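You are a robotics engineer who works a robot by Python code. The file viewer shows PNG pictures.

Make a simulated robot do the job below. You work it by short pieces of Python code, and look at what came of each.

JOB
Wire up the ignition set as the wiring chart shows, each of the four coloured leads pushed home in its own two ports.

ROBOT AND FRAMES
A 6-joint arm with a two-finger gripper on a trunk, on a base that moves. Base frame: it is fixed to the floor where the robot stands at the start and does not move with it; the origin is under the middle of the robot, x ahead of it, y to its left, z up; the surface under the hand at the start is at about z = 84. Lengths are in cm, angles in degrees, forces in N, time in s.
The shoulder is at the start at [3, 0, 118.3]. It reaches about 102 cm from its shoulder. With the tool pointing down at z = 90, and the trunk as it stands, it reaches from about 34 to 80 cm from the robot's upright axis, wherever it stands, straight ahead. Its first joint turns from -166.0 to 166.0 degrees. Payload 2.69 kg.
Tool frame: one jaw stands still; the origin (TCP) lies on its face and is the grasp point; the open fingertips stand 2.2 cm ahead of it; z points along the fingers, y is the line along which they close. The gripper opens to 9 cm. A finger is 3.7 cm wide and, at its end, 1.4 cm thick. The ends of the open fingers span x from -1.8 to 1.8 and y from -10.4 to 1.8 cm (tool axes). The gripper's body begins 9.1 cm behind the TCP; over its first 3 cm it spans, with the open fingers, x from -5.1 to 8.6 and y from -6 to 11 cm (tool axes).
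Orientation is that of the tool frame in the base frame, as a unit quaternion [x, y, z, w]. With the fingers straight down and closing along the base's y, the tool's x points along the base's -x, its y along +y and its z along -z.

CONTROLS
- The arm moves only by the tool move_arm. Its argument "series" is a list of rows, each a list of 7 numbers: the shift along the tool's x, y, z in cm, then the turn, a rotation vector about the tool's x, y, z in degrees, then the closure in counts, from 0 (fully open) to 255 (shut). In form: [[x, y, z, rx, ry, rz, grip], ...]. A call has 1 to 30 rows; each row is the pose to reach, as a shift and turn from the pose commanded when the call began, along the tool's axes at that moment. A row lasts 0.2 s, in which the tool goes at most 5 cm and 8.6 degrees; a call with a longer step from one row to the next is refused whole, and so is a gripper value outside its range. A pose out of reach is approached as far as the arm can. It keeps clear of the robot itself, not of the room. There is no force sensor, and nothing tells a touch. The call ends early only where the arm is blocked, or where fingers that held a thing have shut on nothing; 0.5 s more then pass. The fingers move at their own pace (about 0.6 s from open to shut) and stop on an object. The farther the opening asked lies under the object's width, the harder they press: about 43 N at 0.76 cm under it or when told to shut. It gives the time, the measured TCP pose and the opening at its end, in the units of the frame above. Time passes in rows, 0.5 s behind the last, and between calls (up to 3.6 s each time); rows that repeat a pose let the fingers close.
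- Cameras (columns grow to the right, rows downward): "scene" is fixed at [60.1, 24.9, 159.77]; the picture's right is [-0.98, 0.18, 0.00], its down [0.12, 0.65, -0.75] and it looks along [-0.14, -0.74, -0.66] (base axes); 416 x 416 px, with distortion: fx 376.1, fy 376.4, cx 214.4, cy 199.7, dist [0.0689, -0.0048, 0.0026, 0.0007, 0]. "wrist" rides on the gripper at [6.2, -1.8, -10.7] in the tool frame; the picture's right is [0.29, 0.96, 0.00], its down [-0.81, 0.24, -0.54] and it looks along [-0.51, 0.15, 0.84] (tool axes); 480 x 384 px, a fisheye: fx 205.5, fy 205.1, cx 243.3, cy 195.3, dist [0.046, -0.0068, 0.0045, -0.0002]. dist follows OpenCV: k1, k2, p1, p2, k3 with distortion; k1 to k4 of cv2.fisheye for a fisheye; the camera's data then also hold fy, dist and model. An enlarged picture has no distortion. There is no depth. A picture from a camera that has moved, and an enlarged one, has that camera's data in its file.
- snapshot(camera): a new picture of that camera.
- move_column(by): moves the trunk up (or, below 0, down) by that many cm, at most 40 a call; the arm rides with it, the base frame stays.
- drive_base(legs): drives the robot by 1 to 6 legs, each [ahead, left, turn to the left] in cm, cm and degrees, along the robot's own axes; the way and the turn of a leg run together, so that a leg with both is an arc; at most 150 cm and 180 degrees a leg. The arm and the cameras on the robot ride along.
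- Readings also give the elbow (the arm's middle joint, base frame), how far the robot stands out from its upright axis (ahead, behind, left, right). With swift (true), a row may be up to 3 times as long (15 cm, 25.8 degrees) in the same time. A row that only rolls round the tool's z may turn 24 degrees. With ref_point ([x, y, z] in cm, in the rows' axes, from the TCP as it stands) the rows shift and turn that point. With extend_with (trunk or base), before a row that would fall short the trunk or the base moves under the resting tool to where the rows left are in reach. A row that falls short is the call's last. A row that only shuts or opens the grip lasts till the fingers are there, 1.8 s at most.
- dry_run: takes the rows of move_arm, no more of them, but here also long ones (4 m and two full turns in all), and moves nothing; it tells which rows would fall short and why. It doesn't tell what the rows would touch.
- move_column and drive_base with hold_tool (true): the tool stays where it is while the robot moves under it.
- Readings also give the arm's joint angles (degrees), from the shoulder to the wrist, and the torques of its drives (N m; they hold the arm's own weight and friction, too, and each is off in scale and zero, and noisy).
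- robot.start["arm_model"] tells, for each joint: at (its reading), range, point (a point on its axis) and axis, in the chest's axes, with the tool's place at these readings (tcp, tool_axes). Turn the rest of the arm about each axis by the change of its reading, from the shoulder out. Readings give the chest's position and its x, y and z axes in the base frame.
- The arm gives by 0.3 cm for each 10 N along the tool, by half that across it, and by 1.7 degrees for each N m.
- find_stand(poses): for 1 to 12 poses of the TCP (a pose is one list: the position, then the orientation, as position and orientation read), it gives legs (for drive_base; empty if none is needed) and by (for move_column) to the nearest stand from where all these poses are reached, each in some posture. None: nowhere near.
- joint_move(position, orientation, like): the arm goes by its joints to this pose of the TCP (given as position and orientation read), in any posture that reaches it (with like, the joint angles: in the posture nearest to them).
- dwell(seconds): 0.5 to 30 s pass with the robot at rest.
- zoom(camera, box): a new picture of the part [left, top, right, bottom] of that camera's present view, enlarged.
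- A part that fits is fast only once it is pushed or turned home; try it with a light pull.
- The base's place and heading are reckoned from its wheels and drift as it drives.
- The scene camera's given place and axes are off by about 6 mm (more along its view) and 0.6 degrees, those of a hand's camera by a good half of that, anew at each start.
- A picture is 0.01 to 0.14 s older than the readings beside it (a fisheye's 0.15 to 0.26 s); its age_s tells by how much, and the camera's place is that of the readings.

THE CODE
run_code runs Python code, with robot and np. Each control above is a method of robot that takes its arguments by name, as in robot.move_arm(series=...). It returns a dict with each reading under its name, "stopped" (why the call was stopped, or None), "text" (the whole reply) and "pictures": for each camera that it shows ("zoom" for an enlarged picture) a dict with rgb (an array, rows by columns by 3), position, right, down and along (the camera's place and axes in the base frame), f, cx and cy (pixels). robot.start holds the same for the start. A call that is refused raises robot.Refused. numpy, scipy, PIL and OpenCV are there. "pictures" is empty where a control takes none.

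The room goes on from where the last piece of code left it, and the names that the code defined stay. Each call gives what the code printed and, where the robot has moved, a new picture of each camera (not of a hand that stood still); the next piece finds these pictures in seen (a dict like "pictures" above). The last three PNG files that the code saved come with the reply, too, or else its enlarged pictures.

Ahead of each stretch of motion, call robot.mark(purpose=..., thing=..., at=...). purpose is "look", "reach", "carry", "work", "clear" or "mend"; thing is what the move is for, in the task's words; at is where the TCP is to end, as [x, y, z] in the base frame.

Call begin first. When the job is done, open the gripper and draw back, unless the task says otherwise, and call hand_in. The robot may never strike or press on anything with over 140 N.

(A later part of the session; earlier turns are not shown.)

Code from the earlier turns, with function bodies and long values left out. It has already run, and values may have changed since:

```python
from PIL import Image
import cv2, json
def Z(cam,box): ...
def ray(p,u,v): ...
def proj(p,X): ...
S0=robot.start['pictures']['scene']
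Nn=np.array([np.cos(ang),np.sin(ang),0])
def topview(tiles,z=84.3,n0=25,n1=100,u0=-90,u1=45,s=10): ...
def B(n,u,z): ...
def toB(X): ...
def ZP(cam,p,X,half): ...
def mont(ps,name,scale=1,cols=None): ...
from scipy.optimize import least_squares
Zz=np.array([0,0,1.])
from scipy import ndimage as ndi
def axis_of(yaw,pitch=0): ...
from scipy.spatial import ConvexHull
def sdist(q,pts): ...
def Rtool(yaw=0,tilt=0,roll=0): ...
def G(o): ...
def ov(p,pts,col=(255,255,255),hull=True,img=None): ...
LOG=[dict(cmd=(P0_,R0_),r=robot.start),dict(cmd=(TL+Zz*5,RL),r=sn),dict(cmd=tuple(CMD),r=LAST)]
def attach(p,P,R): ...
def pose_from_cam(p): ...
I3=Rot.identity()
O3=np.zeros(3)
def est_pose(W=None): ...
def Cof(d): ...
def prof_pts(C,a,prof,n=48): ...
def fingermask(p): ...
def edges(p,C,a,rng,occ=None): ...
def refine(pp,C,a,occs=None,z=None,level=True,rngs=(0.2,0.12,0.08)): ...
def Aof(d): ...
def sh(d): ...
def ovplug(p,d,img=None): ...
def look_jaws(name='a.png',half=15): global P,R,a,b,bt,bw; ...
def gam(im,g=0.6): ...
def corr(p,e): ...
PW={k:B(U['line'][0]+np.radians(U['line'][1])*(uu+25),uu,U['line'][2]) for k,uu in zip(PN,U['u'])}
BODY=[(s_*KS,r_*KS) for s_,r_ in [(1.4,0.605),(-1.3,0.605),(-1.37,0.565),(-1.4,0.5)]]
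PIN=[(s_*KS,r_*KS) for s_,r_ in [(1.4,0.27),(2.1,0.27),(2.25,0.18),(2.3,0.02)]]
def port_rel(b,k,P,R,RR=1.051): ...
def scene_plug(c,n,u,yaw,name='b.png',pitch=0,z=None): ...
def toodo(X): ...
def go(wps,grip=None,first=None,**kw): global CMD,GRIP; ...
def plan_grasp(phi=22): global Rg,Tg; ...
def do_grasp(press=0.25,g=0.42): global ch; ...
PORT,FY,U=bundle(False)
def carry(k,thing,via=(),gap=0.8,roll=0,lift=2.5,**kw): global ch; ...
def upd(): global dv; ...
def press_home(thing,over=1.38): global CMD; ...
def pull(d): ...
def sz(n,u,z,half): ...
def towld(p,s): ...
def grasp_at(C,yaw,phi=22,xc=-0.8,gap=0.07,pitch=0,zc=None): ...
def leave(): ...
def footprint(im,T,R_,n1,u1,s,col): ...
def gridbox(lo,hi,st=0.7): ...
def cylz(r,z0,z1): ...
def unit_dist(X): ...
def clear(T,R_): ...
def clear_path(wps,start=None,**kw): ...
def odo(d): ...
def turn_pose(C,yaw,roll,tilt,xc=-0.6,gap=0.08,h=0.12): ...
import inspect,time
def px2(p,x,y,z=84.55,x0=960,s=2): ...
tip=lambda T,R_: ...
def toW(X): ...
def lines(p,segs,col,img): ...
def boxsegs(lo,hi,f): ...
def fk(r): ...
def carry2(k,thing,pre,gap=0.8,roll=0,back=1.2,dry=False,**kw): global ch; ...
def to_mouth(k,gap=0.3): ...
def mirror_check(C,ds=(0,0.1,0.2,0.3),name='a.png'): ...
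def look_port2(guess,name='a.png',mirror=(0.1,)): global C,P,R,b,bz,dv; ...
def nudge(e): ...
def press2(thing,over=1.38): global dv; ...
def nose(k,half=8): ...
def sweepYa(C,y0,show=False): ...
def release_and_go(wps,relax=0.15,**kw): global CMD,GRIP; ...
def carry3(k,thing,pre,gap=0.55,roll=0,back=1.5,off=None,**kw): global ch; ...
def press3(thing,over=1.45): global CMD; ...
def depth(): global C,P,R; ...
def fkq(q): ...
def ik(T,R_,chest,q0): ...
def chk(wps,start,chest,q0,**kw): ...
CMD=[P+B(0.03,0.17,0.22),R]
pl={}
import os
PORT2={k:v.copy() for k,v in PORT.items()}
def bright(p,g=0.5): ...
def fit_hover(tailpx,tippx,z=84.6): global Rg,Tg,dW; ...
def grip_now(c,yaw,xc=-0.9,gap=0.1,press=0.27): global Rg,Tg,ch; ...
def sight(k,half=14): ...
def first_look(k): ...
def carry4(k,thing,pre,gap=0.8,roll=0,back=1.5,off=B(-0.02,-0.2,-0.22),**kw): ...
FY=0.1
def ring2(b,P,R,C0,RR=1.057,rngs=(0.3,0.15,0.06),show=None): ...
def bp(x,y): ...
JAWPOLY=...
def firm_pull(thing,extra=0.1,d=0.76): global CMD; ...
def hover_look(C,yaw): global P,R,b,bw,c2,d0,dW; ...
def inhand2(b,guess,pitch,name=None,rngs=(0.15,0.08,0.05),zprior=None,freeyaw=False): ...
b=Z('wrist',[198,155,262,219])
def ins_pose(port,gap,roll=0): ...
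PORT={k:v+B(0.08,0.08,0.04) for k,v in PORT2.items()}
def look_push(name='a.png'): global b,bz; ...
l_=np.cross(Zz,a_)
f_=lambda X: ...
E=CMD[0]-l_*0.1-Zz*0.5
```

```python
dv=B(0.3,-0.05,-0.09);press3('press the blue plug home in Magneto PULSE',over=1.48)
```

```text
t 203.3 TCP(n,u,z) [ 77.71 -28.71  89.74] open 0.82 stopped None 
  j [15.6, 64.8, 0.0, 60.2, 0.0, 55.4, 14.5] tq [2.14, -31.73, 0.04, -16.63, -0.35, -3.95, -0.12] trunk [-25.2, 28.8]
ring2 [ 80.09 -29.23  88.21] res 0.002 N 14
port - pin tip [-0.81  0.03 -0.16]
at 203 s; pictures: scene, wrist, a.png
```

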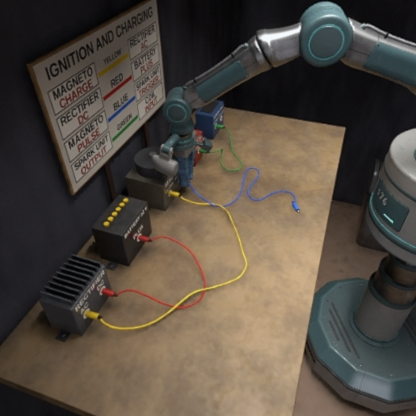

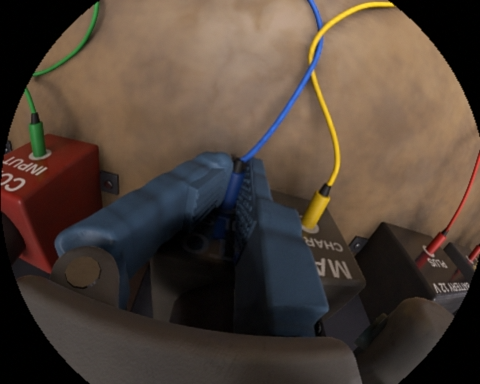

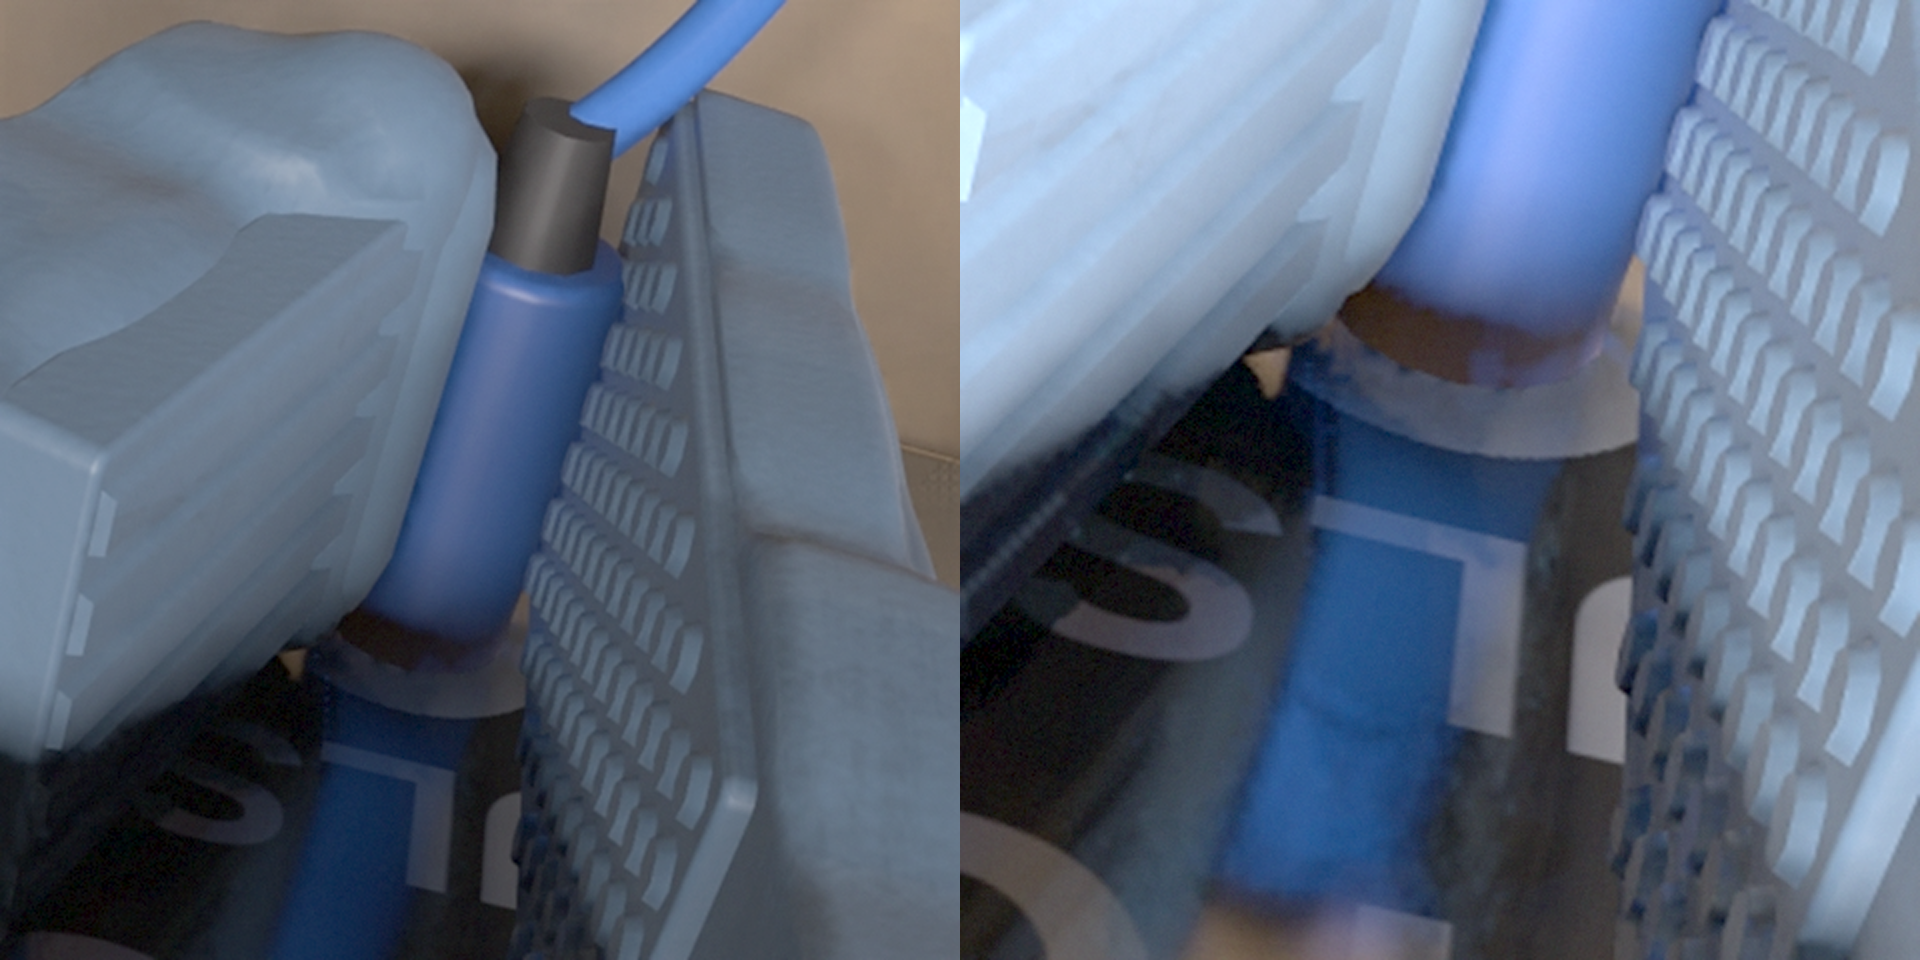

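```python
firm_pull('light pull on the blue plug in Magneto PULSE',extra=0,d=0.82)
dBb=scene_plug('B',44.45,-33.6,120,'x.png');os.remove('x.png');CBb=odo(dBb);print(toB(CBb),sh(pl['Bb']))
mont([gam(Z('wrist',[285,180,345,240])['rgb'],0.7),gam(Z('wrist',[10,110,65,165])['rgb'],0.7)],'b.png',2)
tiles=[sz(n_,u_,84.3,30) for n_ in (46,60,72) for u_ in (-14,-32,-52,-70)]
Image.fromarray(np.asarray(gam(topview(tiles,84.4,37,82,-75,-5,20),0.8)).astype(np.uint8)).save('c.png')
```

```text
t 204.1 TCP(n,u,z) [ 77.7  -28.73  89.72] open 0.82 stopped None 
  j [15.5, 63.6, 0.0, 62.5, 0.1, 53.5, 14.3] tq [0.74, -28.81, 0.01, -9.15, 0.2, 0.49, -0.05] trunk [-25.2, 28.8]
(np.int64(0), np.int64(3), 0.98, 'cm in', np.float64(-0.03))
{'n': 44.231, 'u': -33.645, 'z': 84.415, 'yaw': 122.531, 'pitch': 0.0, 'res': 0.013, 'N': 132.0}
[ 44.43439148 -33.46775715  84.55      ] {'n': 44.45, 'u': -33.645, 'z': 84.415, 'yaw': 120.56, 'pitch': 0.0, 'res': 0.009, 'N': 129.0}
at 204 s; pictures: scene, wrist, a.png, b.png, c.png
```

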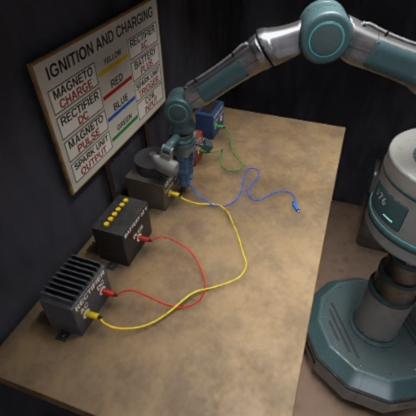

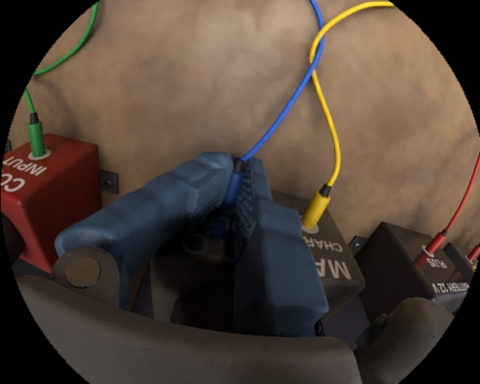

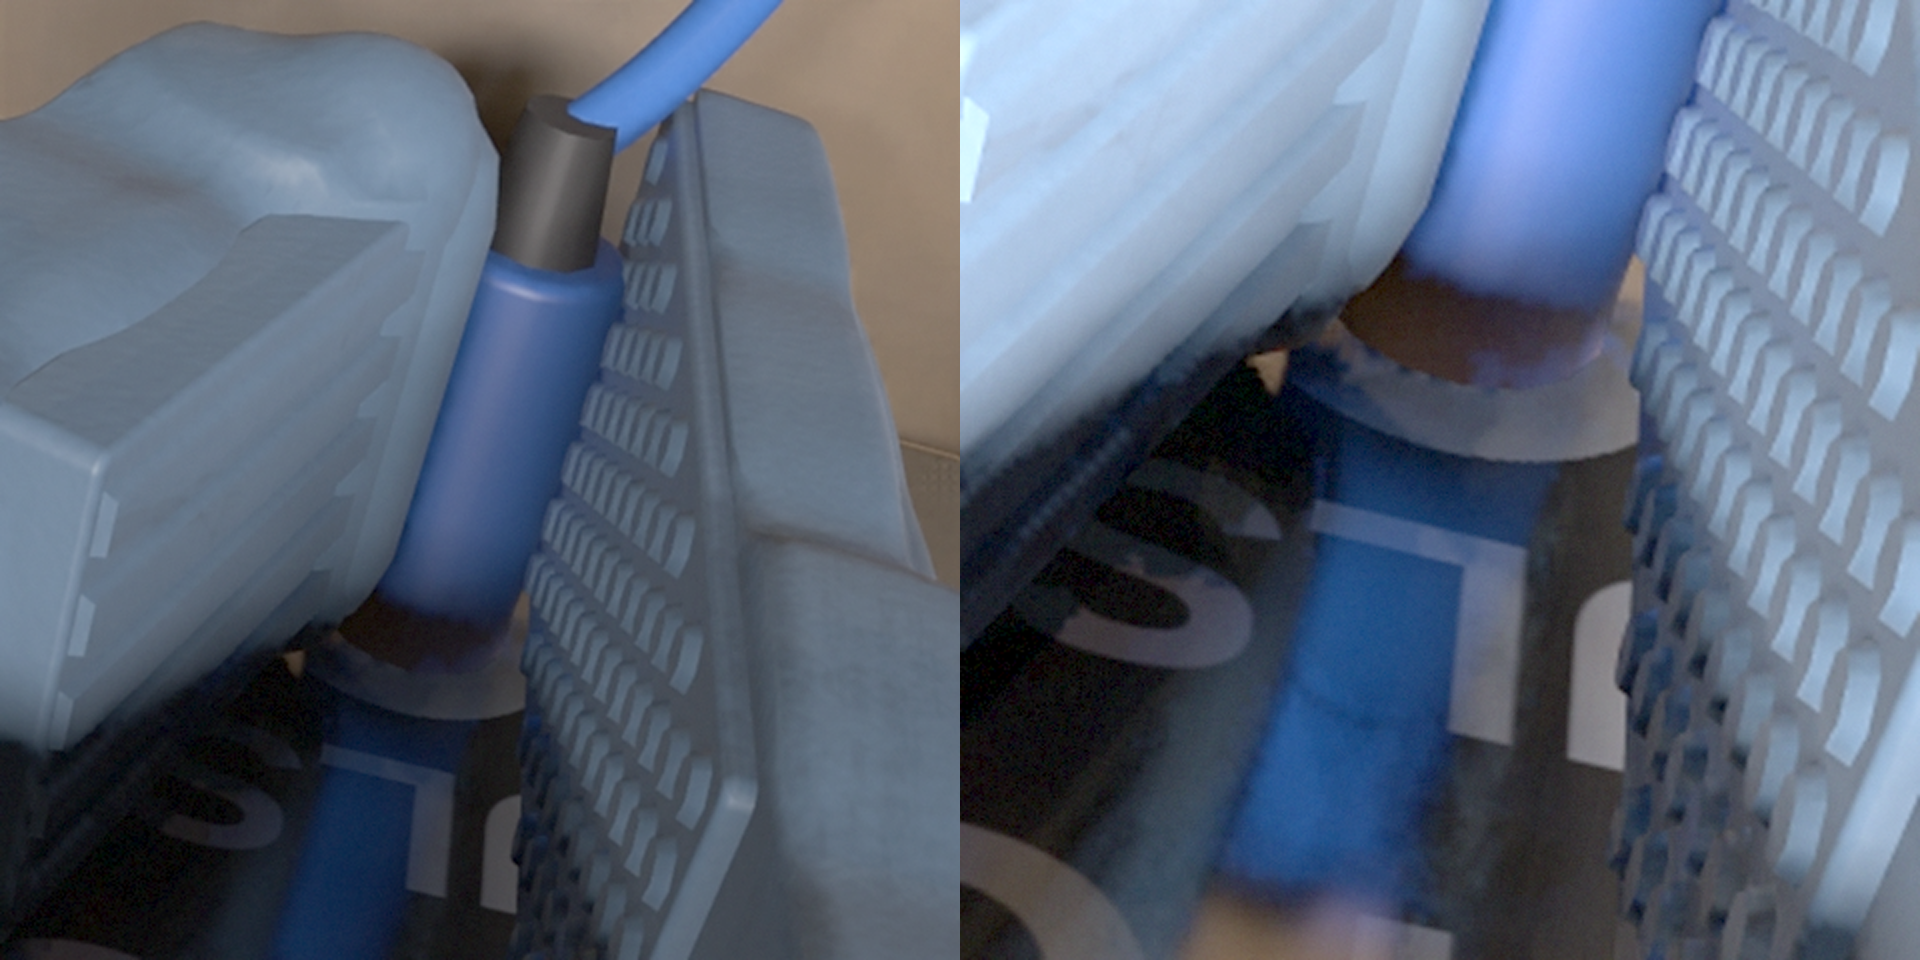

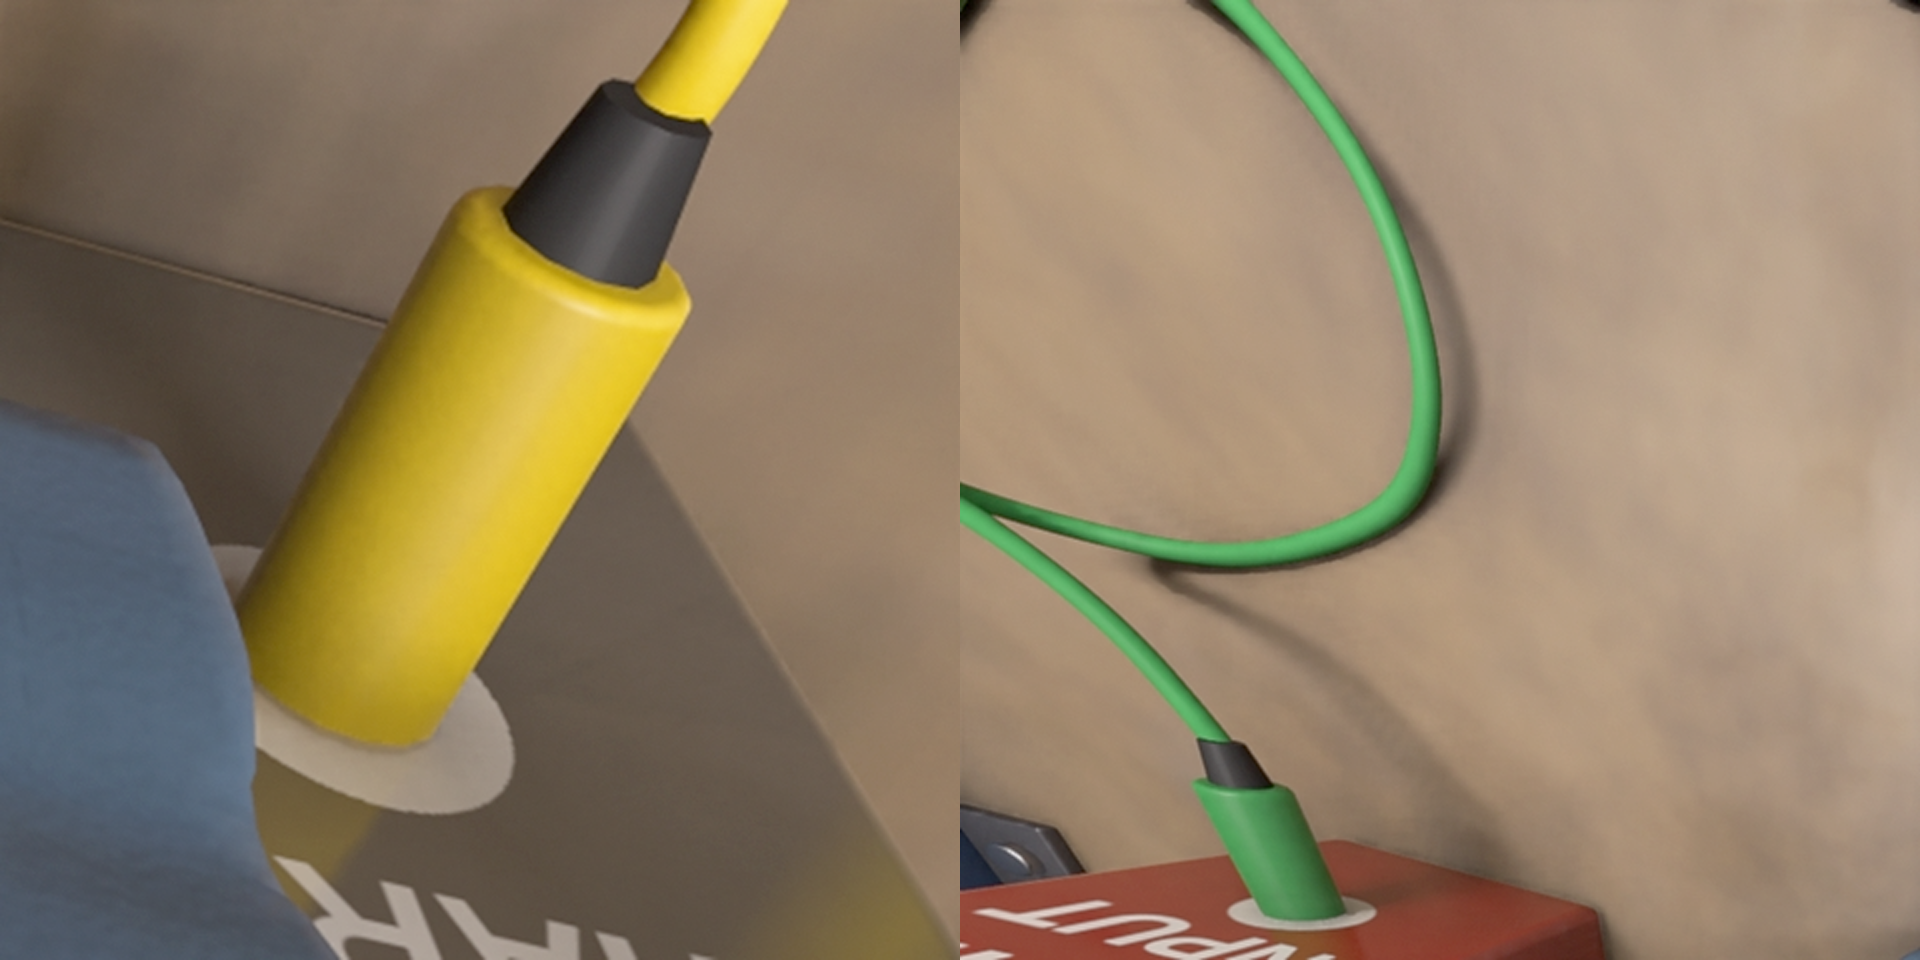

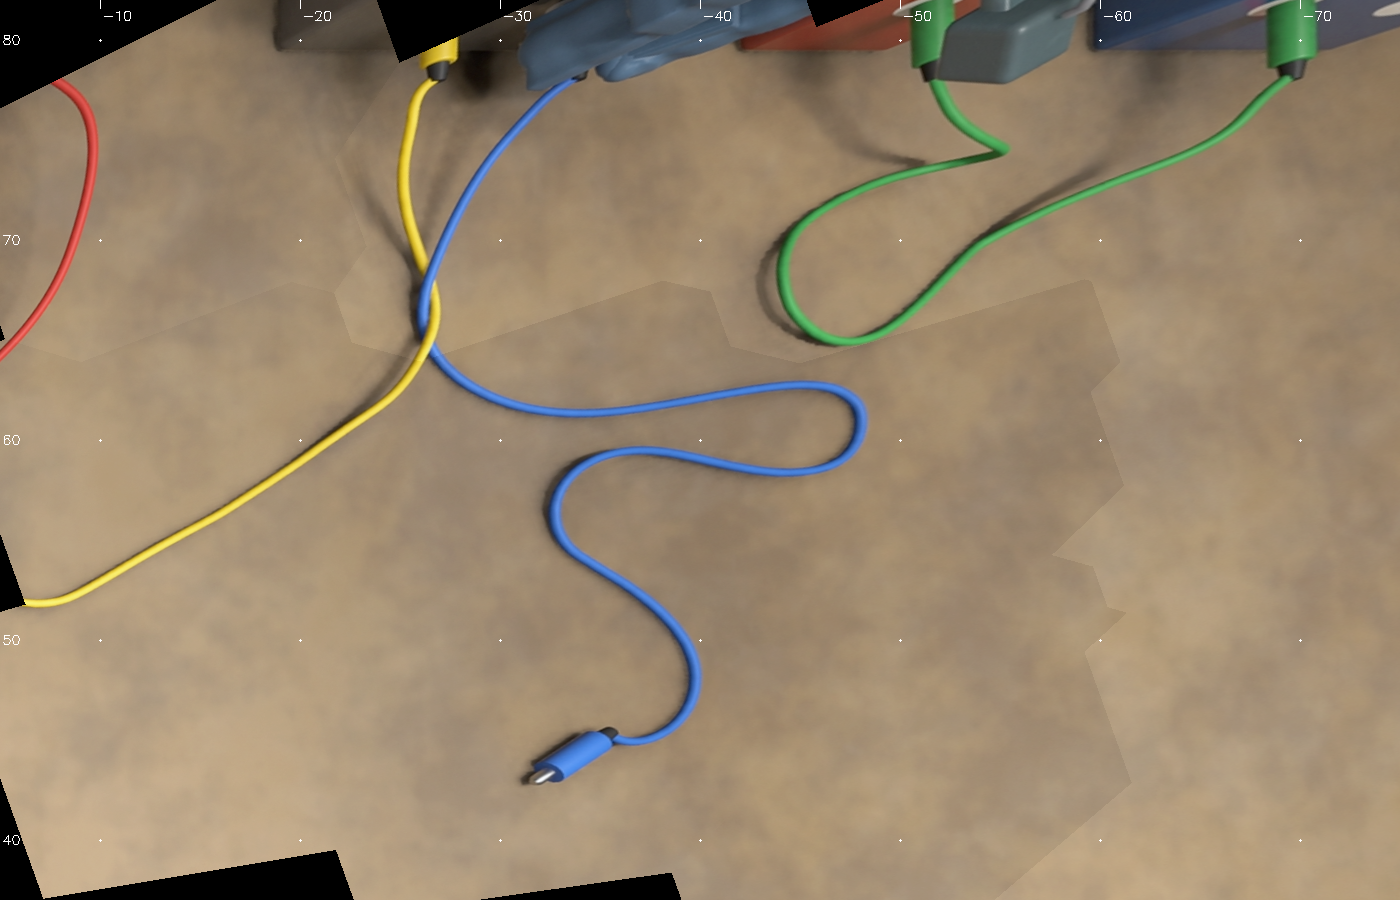

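```python
z0=Z('wrist',[285,180,345,240]);P,R=est_pose(z0);p=attach(z0,P,R)
o=p['position'];_,d=ray(p,350/2,680/2);Cg=o+d*((PORT['PULSE']-o)@Nn)/(d@Nn)
JP=JAWPOLY;pt_=attach(z0,O3,I3)
def bp2(x,y):
    o,d=ray(pt_,x/2,y/2);return o+12*d/np.linalg.norm(d)
JAWPOLY=[np.array([bp2(*v) for v in ((0,400),(165,450),(250,640),(258,830),(335,960),(0,960))]),np.array([bp2(*v) for v in ((460,195),(692,305),(430,745),(255,690),(238,600))])]
Cr=ring2(z0,P,R,Cg,rngs=(0.25,0.12,0.06));JAWPOLY=JP
dd=refine([p],Cr-axis_of(FY)*1.47,axis_of(FY),[fingermask(z0)],z=Cr[2],level=False,rngs=(0.15,0.08,0.05));print(sh(dd),'gap',(Cr-Cof(dd))@axis_of(FY)-BODY[0][0],BODY,PIN)
z1=Z('wrist',[298,214,320,236])
mont([gam(ovplug(p,dd)),gam(z1['rgb'],0.7)],'a.png',2)
ims=[]
for k,c in (('AC','Y'),('DC','R'),('PLUS','R'),('CHARGE','Y'),('OUTPUT','G')):
    ims.append(gam(ZP('scene',corr(S0,U['sc']),PW[k],5)['rgb'],0.7))
mont(ims[:4],'b.png',1.15)
```

```text
ring2 [ 80.05 -22.64  88.28] res 0.0025 N 51
{'n': 78.565, 'u': -22.696, 'z': 88.277, 'yaw': -0.05, 'pitch': 2.863, 'res': 0.008, 'N': 128.0} gap 0.07355105853147781 [(1.4125999999999999, 0.6104449999999999), (-1.3116999999999999, 0.6104449999999999), (-1.38233, 0.5700849999999998), (-1.4125999999999999, 0.5045)] [(1.4125999999999999, 0.27243), (2.1189, 0.27243), (2.27025, 0.18161999999999998), (2.3206999999999995, 0.02018)]
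at 204 s; pictures: a.png, b.png
```

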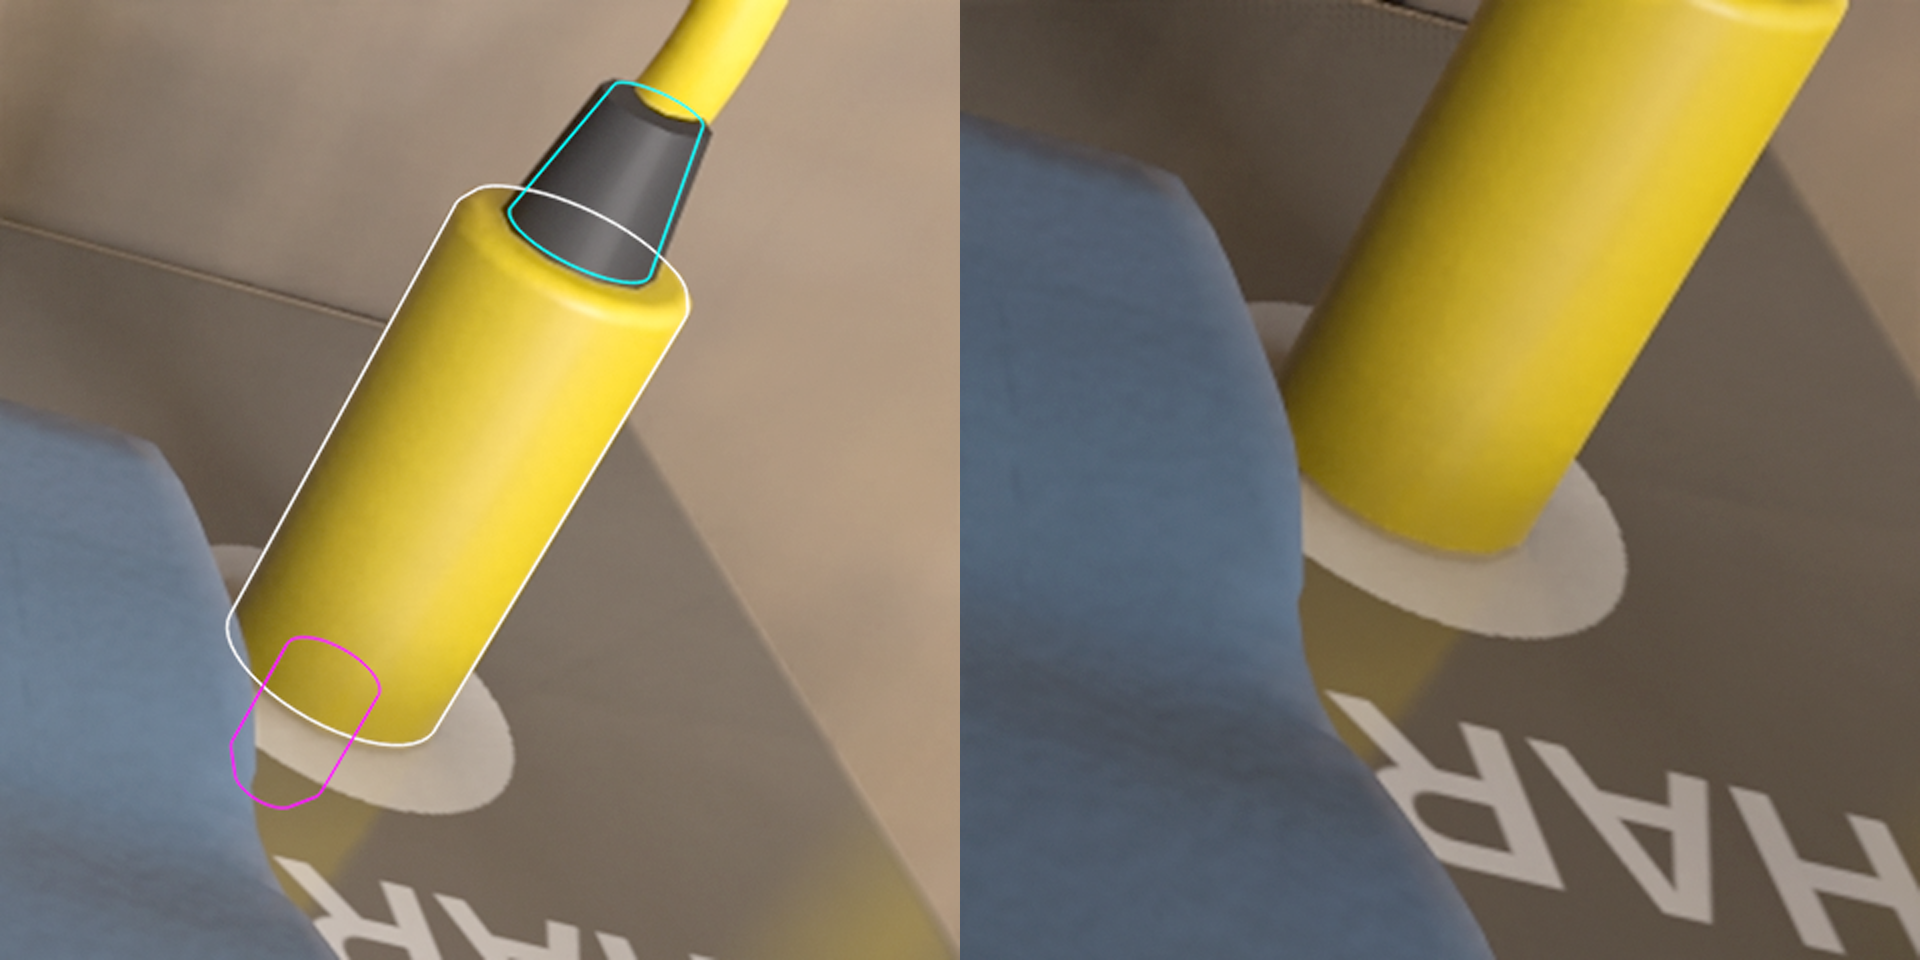

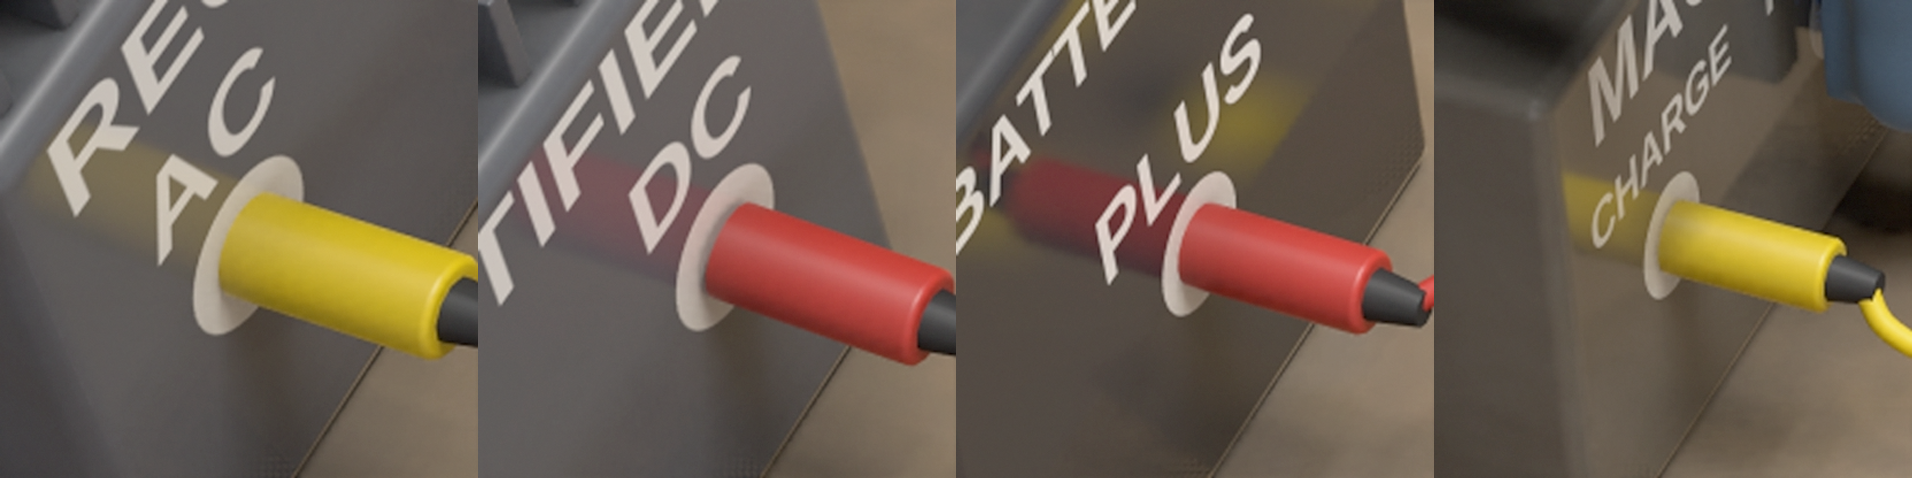

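```python
d1=refine([p],Cof(dd),axis_of(FY),[fingermask(z0)],rngs=(0.1,0.06));print('level',sh(d1))
d2=refine([p],Cof(dd),Aof(dd),[fingermask(z0)],level=False,rngs=(0.1,0.06));print('free',sh(d2))
def seat(k,half=12,N=3):
    ps=[corr(ZP('scene',corr(S0,U['sc']),PW[k]-Nn*1.3,half),U['sc']) for _ in range(N)];p=dict(ps[0]);p['rgb']=np.mean([q['rgb'] for q in ps],0).round().astype(np.uint8)
    fy=-U['line'][1];ax=axis_of(fy);e1=np.cross(Zz,ax);t=np.linspace(0,2*np.pi,160,endpoint=False);M=1.057*(np.cos(t)[:,None]*e1+np.sin(t)[:,None]*Zz)
    im=cv2.GaussianBlur(p['rgb'].astype(np.float32)[...,2],(0,0),0.8);C=PW[k].copy();o=p['position'];sc=p['f']/np.linalg.norm(C-o)
    for rng in (0.15,0.06,0.04):
        occ=np.zeros(im.shape,np.uint8);q=proj(p,prof_pts(C-ax*1.42,ax,BODY));cv2.fillConvexPoly(occ,q[ConvexHull(q).vertices].round().astype(np.int32),1);occ=cv2.dilate(occ,np.ones((7,7),np.uint8))
        q=proj(p,C+M);tg=np.roll(q,-1,0)-np.roll(q,1,0);tg/=np.linalg.norm(tg,axis=1)[:,None];ns=np.stack([tg[:,1],-tg[:,0]],1);ns*=np.sign(((q-q.mean(0))*ns).sum(1))[:,None]
        tt=np.arange(-rng*sc,rng*sc,0.1);X=q[:,None]+ns[:,None]*tt[None,:,None];g=-np.gradient(ndi.map_coordinates(im,[X[...,1],X[...,0]],order=3),axis=1);E=q+ns*tt[g.argmax(1)][:,None]
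        ok=occ[q[:,1].round().astype(int),q[:,0].round().astype(int)]==0
        s=least_squares(lambda x:(((proj(p,C+x[0]*ax+x[1]*Zz+M)-E)*ns).sum(1)/sc)[ok],[0,0],loss='soft_l1',f_scale=0.01);C=C+s.x[0]*ax+s.x[1]*Zz
    x=np.zeros(4)
    for rng in (0.12,0.07,0.05):
        pose_=lambda x:(C-ax*x[0]+Zz*x[1]-axis_of(fy,x[2])*1.4126,axis_of(fy,x[2]))
        e,sc_=edges(p,*pose_(x),rng,None)
        s=least_squares(lambda x:sdist(proj(p,prof_pts(*pose_(x),BODY)),e)/sc_-x[3],x,loss='soft_l1',f_scale=0.01,x_scale=[1,1,20,1]);x=s.x
    print(k,'gap %.3f dz %.3f pitch %.2f res %.4f'%(x[0],x[1],x[2],np.median(abs(s.fun))));return gam(ov(p,prof_pts(*pose_(x),BODY)),0.7)
mont([seat(k) for k in ('AC','DC','PLUS','CHARGE','OUTPUT')],'a.png',0.9)
```

```text
level {'n': 78.493, 'u': -22.781, 'z': 88.407, 'yaw': 1.76, 'pitch': 0.0, 'res': 0.003, 'N': 127.0}
free {'n': 78.496, 'u': -22.777, 'z': 88.4, 'yaw': 1.541, 'pitch': 0.376, 'res': 0.003, 'N': 128.0}
AC gap 0.055 dz 0.028 pitch -3.24 res 0.0036
DC gap 0.117 dz -0.019 pitch 1.91 res 0.0025
PLUS gap -0.003 dz -0.000 pitch 0.44 res 0.0061
CHARGE gap 0.043 dz -0.006 pitch 0.86 res 0.0064
OUTPUT gap 0.040 dz 0.026 pitch -0.68 res 0.0032
at 204 s; pictures: a.png
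```

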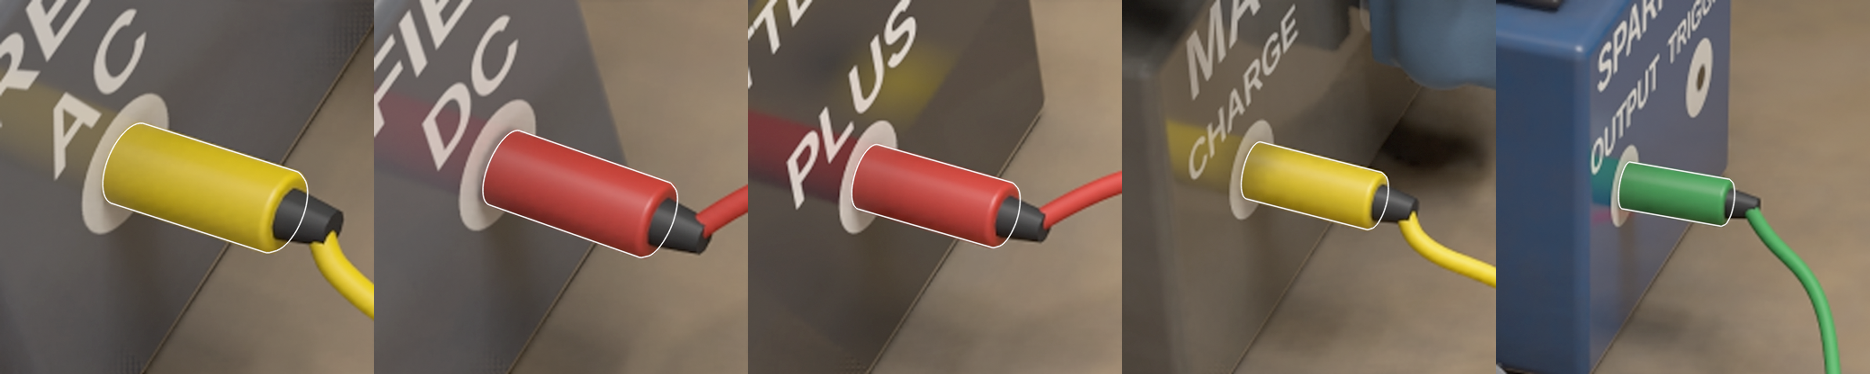

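```python
def avgz(X,half,N=4):
    ps=[ZP('scene',corr(S0,U['sc']),X,half) for _ in range(N)];return np.mean([q['rgb'] for q in ps],0).round().astype(np.uint8)
ims=[]
for k in ('AC','DC','PLUS','CHARGE'):
    im=avgz(PW[k],8);ims.append(gam(cv2.resize(im[108:308,108:308],(480,480),interpolation=cv2.INTER_CUBIC),0.8))
mont(ims[:2],'a.png',2);mont(ims[2:],'b.png',2)
for i,l in enumerate(LOG):
    r=l['r'];pb=toB(np.array(r['position']))
    if pb[0]>75 and pb[2]>89 and pb[2]<90.5 and r['clock']<100: print(i,r['clock'],pb.round(2),toB(l['cmd'][0]).round(2),r['opening'],r['joint torques'],list(r['pictures']))
```

```text
11 45.2 [75.59 13.17 89.46] [75.6  13.71 89.35] 0.79 [0.65, -28.67, 0.13, -10.78, 0.02, -0.12, 0.06] []
12 46.1 [76.78 13.55 89.59] [76.7  13.95 89.54] 0.79 [1.73, -29.87, 0.0, -11.78, 0.07, -0.18, -0.09] []
13 47.6 [78.07 13.55 89.61] [78.1  13.97 89.57] 0.34 [1.94, -31.26, -0.6, -12.53, -0.27, -1.29, -0.08] []
22 59.1 [76.44 13.4  89.53] [76.41 13.45 89.71] 0.88 [0.78, -30.57, 0.12, -10.64, 0.2, -0.21, -0.07] []
23 60.1 [76.9  13.51 89.83] [76.77 13.49 89.76] 0.88 [0.58, -29.87, 0.14, -11.33, 0.01, -0.03, 0.01] []
24 61.0 [76.81 13.57 89.76] [77.1  13.5  89.76] 0.88 [1.68, -30.93, -0.11, -12.28, 0.02, -0.45, -0.04] []
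25 61.5 [77.11 13.41 89.73] [77.35 13.5  89.76] 0.88 [2.0, -31.63, 0.28, -13.17, -0.1, -1.24, 0.0] []
26 62.2 [77.31 13.46 89.67] [77.65 13.5  89.76] 0.88 [3.12, -31.66, -0.05, -14.67, -0.43, -1.78, -0.02] []
27 63.5 [77.65 13.44 89.84] [77.95 13.51 89.76] 0.8 [1.66, -32.13, 0.02, -14.02, -0.08, -2.2, -0.13] []
28 64.4 [77.86 13.58 89.75] [78.17 13.51 89.76] 0.8 [1.3, -32.38, 0.28, -14.17, -0.05, -2.2, -0.17] []
29 65.1 [77.88 13.58 89.77] [78.35 13.51 89.76] 0.76 [1.29, -33.62, -0.25, -16.83, -0.02, -3.72, -0.2] []
30 65.9 [77.88 13.56 89.75] [77.93 13.51 89.76] 0.76 [0.1, -31.16, -0.03, -12.34, 0.28, -0.95, -0.15] []
31 66.5 [77.86 13.57 89.77] [77.68 13.51 89.76] 0.7 [-1.17, -29.04, 0.35, -9.78, 0.62, 0.88, -0.09] []
34 74.7 [75.96 -3.51 89.84] [76.08 -3.53 89.71] 0.86 [0.78, -28.62, 0.08, -9.9, -0.02, -0.15, 0.02] []
35 75.9 [76.89 -3.54 89.74] [76.83 -3.36 89.78] 0.86 [-0.64, -29.15, 0.31, -11.03, 0.34, -0.4, -0.08] []
36 78.2 [77.81 -3.53 89.78] [77.66 -3.38 89.72] 0.86 [1.01, -28.06, -0.13, -10.74, 0.29, -0.37, -0.03] []
37 78.7 [77.8  -3.54 89.77] [77.52 -3.38 89.72] 0.86 [-0.21, -27.71, -0.37, -8.48, 0.41, 1.04, -0.13] []
at 204 s; pictures: a.png, b.png
```

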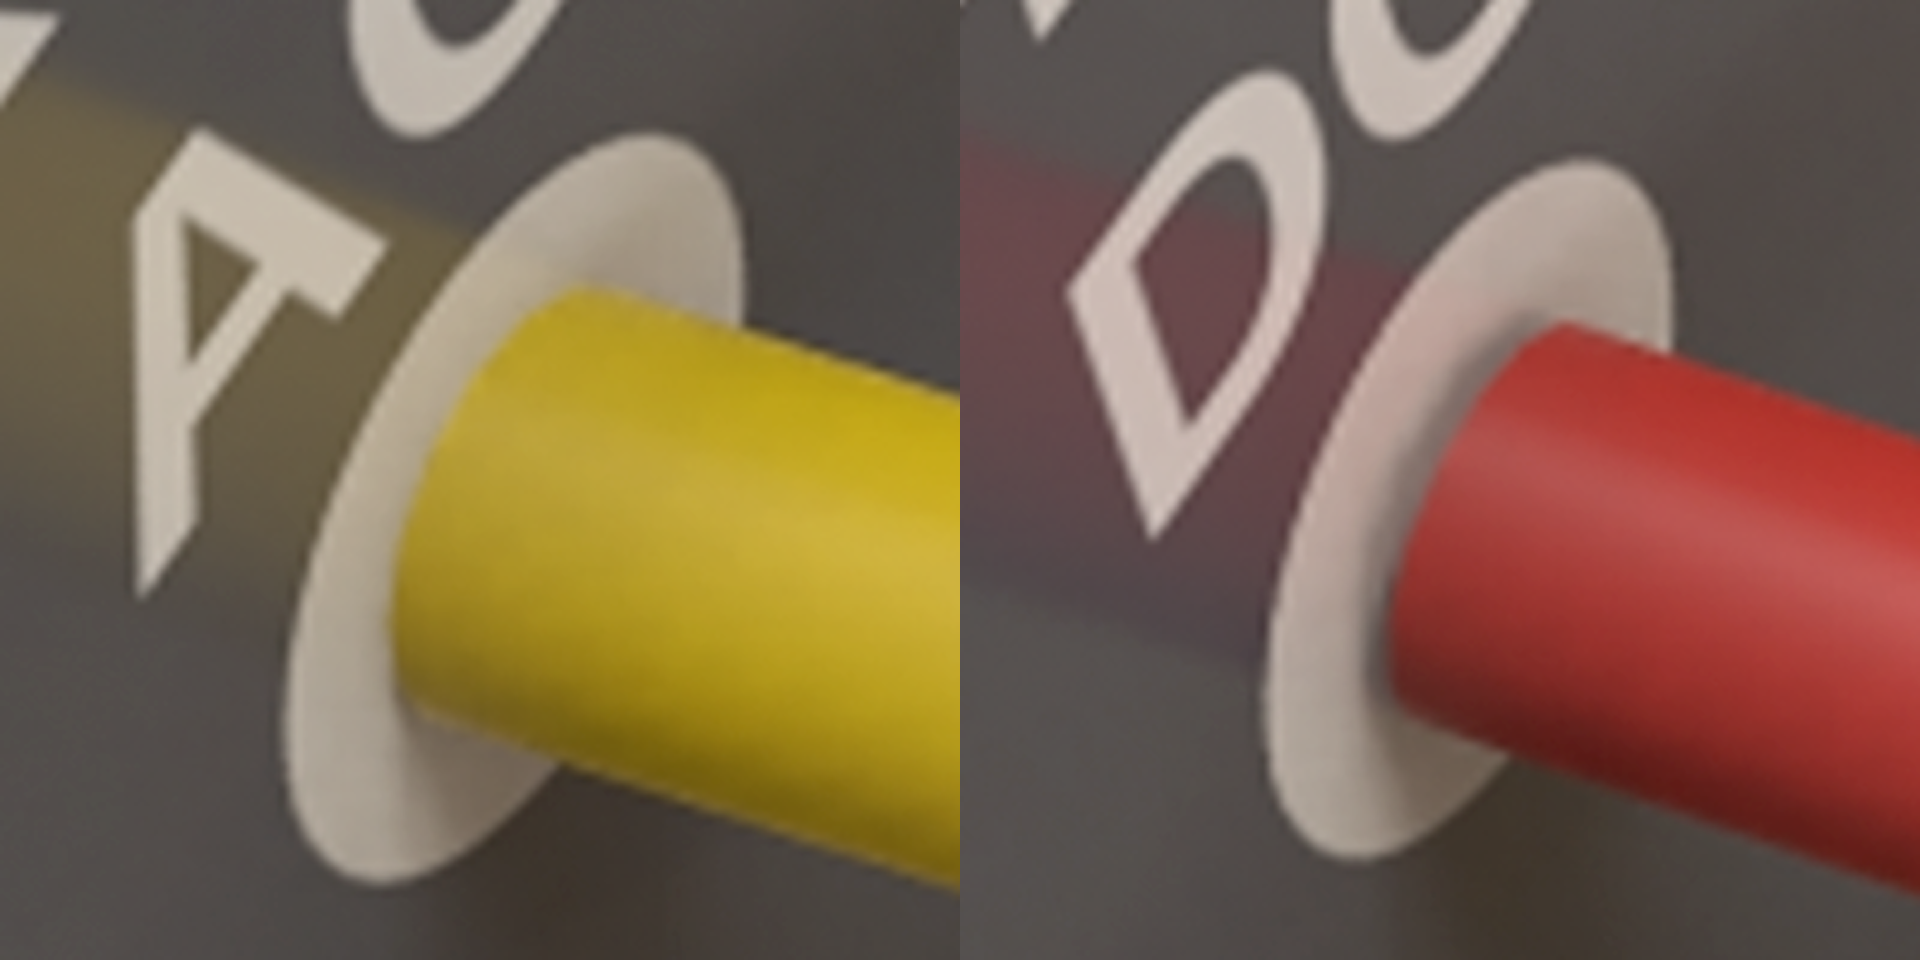

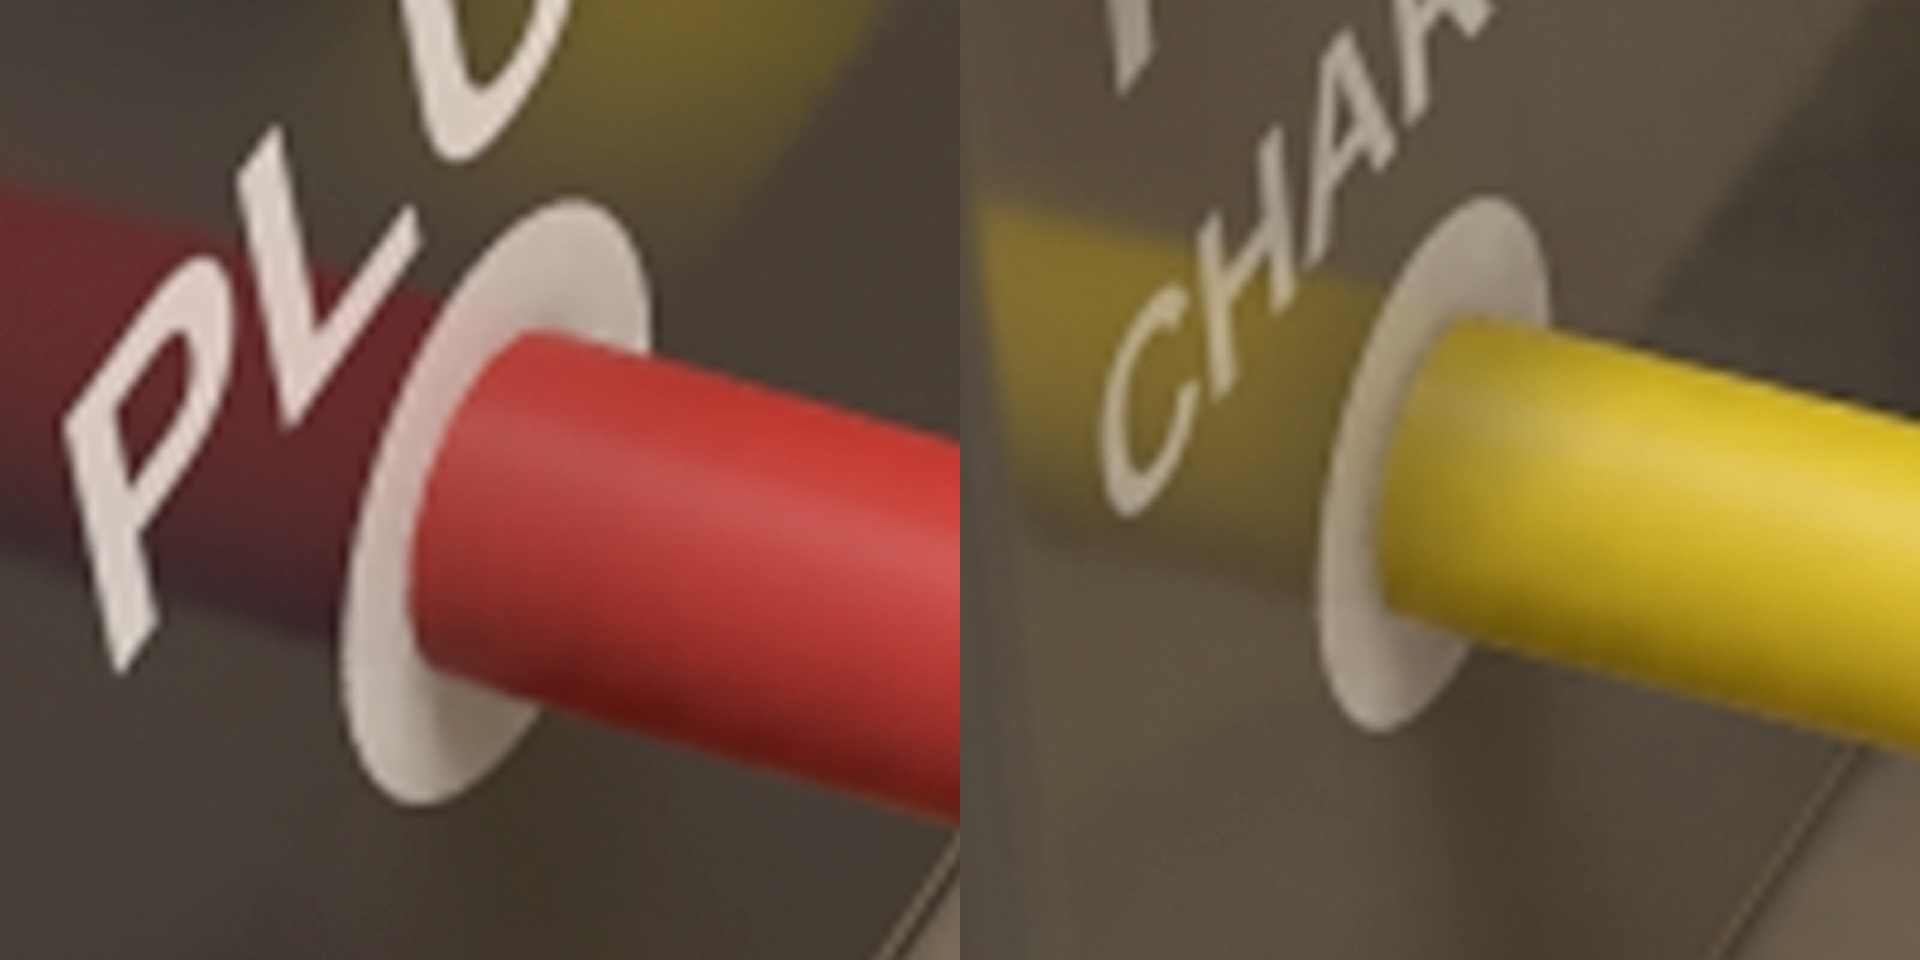

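```python
fs=sorted([f for f in os.listdir('.') if f.endswith('.png')],key=os.path.getmtime);print(os.getcwd(),len(fs));print(fs[:12],fs[-12:])
print([ (f,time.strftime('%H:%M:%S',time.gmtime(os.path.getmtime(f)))) for f in fs if 'scene' in f][:70])
```

```text
/workdir/runs/start0 6
['g.png', 'w.png', 'top.png', 'c.png', 'a.png', 'b.png'] ['g.png', 'w.png', 'top.png', 'c.png', 'a.png', 'b.png']
[]
at 204 s; pictures: none, as the robot has not moved
```

```python
def walk(v,path,depth=0):
    if isinstance(v,dict) and 'rgb' in v and 'position' in v: yield path,v
    elif isinstance(v,dict) and depth<3:
        for k,x in list(v.items()): yield from walk(x,path+'[%r]'%(k,),depth+1)
    elif isinstance(v,(list,tuple)) and depth<3 and len(v)<200:
        for k,x in enumerate(v): yield from walk(x,path+'[%d]'%k,depth+1)
found=[]
for nm,v in list(globals().items()):
    if nm.startswith('_') or nm in('robot','found'): continue
    for path,pp in walk(v,nm):
        try:
            q=proj(pp,PW['DC'])[0];H,Wd=pp['rgb'].shape[:2]
            if 0<q[0]<Wd and 0<q[1]<H and (PW['DC']-pp['position'])@np.array(pp['along'])>0: found.append((path,pp));print(path,round(pp['f']),toB(np.array(pp['position'])).round(1))
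        except Exception as e: pass
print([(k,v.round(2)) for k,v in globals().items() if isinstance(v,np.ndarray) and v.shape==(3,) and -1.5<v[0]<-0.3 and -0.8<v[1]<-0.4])
```

```text
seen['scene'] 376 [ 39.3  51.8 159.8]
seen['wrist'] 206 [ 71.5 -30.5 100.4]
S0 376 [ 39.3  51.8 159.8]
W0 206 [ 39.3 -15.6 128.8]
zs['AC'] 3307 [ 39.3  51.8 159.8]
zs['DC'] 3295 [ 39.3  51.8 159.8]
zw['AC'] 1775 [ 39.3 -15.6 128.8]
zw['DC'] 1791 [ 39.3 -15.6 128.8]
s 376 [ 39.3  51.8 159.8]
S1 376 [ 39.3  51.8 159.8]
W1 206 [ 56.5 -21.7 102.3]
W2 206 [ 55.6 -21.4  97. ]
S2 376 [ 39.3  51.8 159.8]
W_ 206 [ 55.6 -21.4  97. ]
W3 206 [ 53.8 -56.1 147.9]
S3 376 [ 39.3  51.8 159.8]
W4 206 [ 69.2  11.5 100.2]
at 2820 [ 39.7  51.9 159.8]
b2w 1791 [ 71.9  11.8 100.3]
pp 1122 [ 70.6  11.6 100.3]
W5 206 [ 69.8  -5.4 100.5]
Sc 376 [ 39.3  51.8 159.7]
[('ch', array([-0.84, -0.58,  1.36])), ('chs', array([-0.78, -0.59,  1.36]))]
at 204 s; pictures: none, as the robot has not moved
```

```python
fd=dict(found);mont([gam(fd['at']['rgb'],0.7),gam(fd['b2w']['rgb'],0.6)],'a.png',2);mont([gam(fd['pp']['rgb'],0.6),gam(fd['W4']['rgb'],0.7)],'b.png',2)
print(toB(pose_from_cam(fd['b2w'])[0]),toB(pose_from_cam(fd['pp'])[0]))
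```

```text
[78.0722214  13.51378493 89.60162558] [76.87070777 13.37111588 89.57182673]
at 204 s; pictures: a.png, b.png
```

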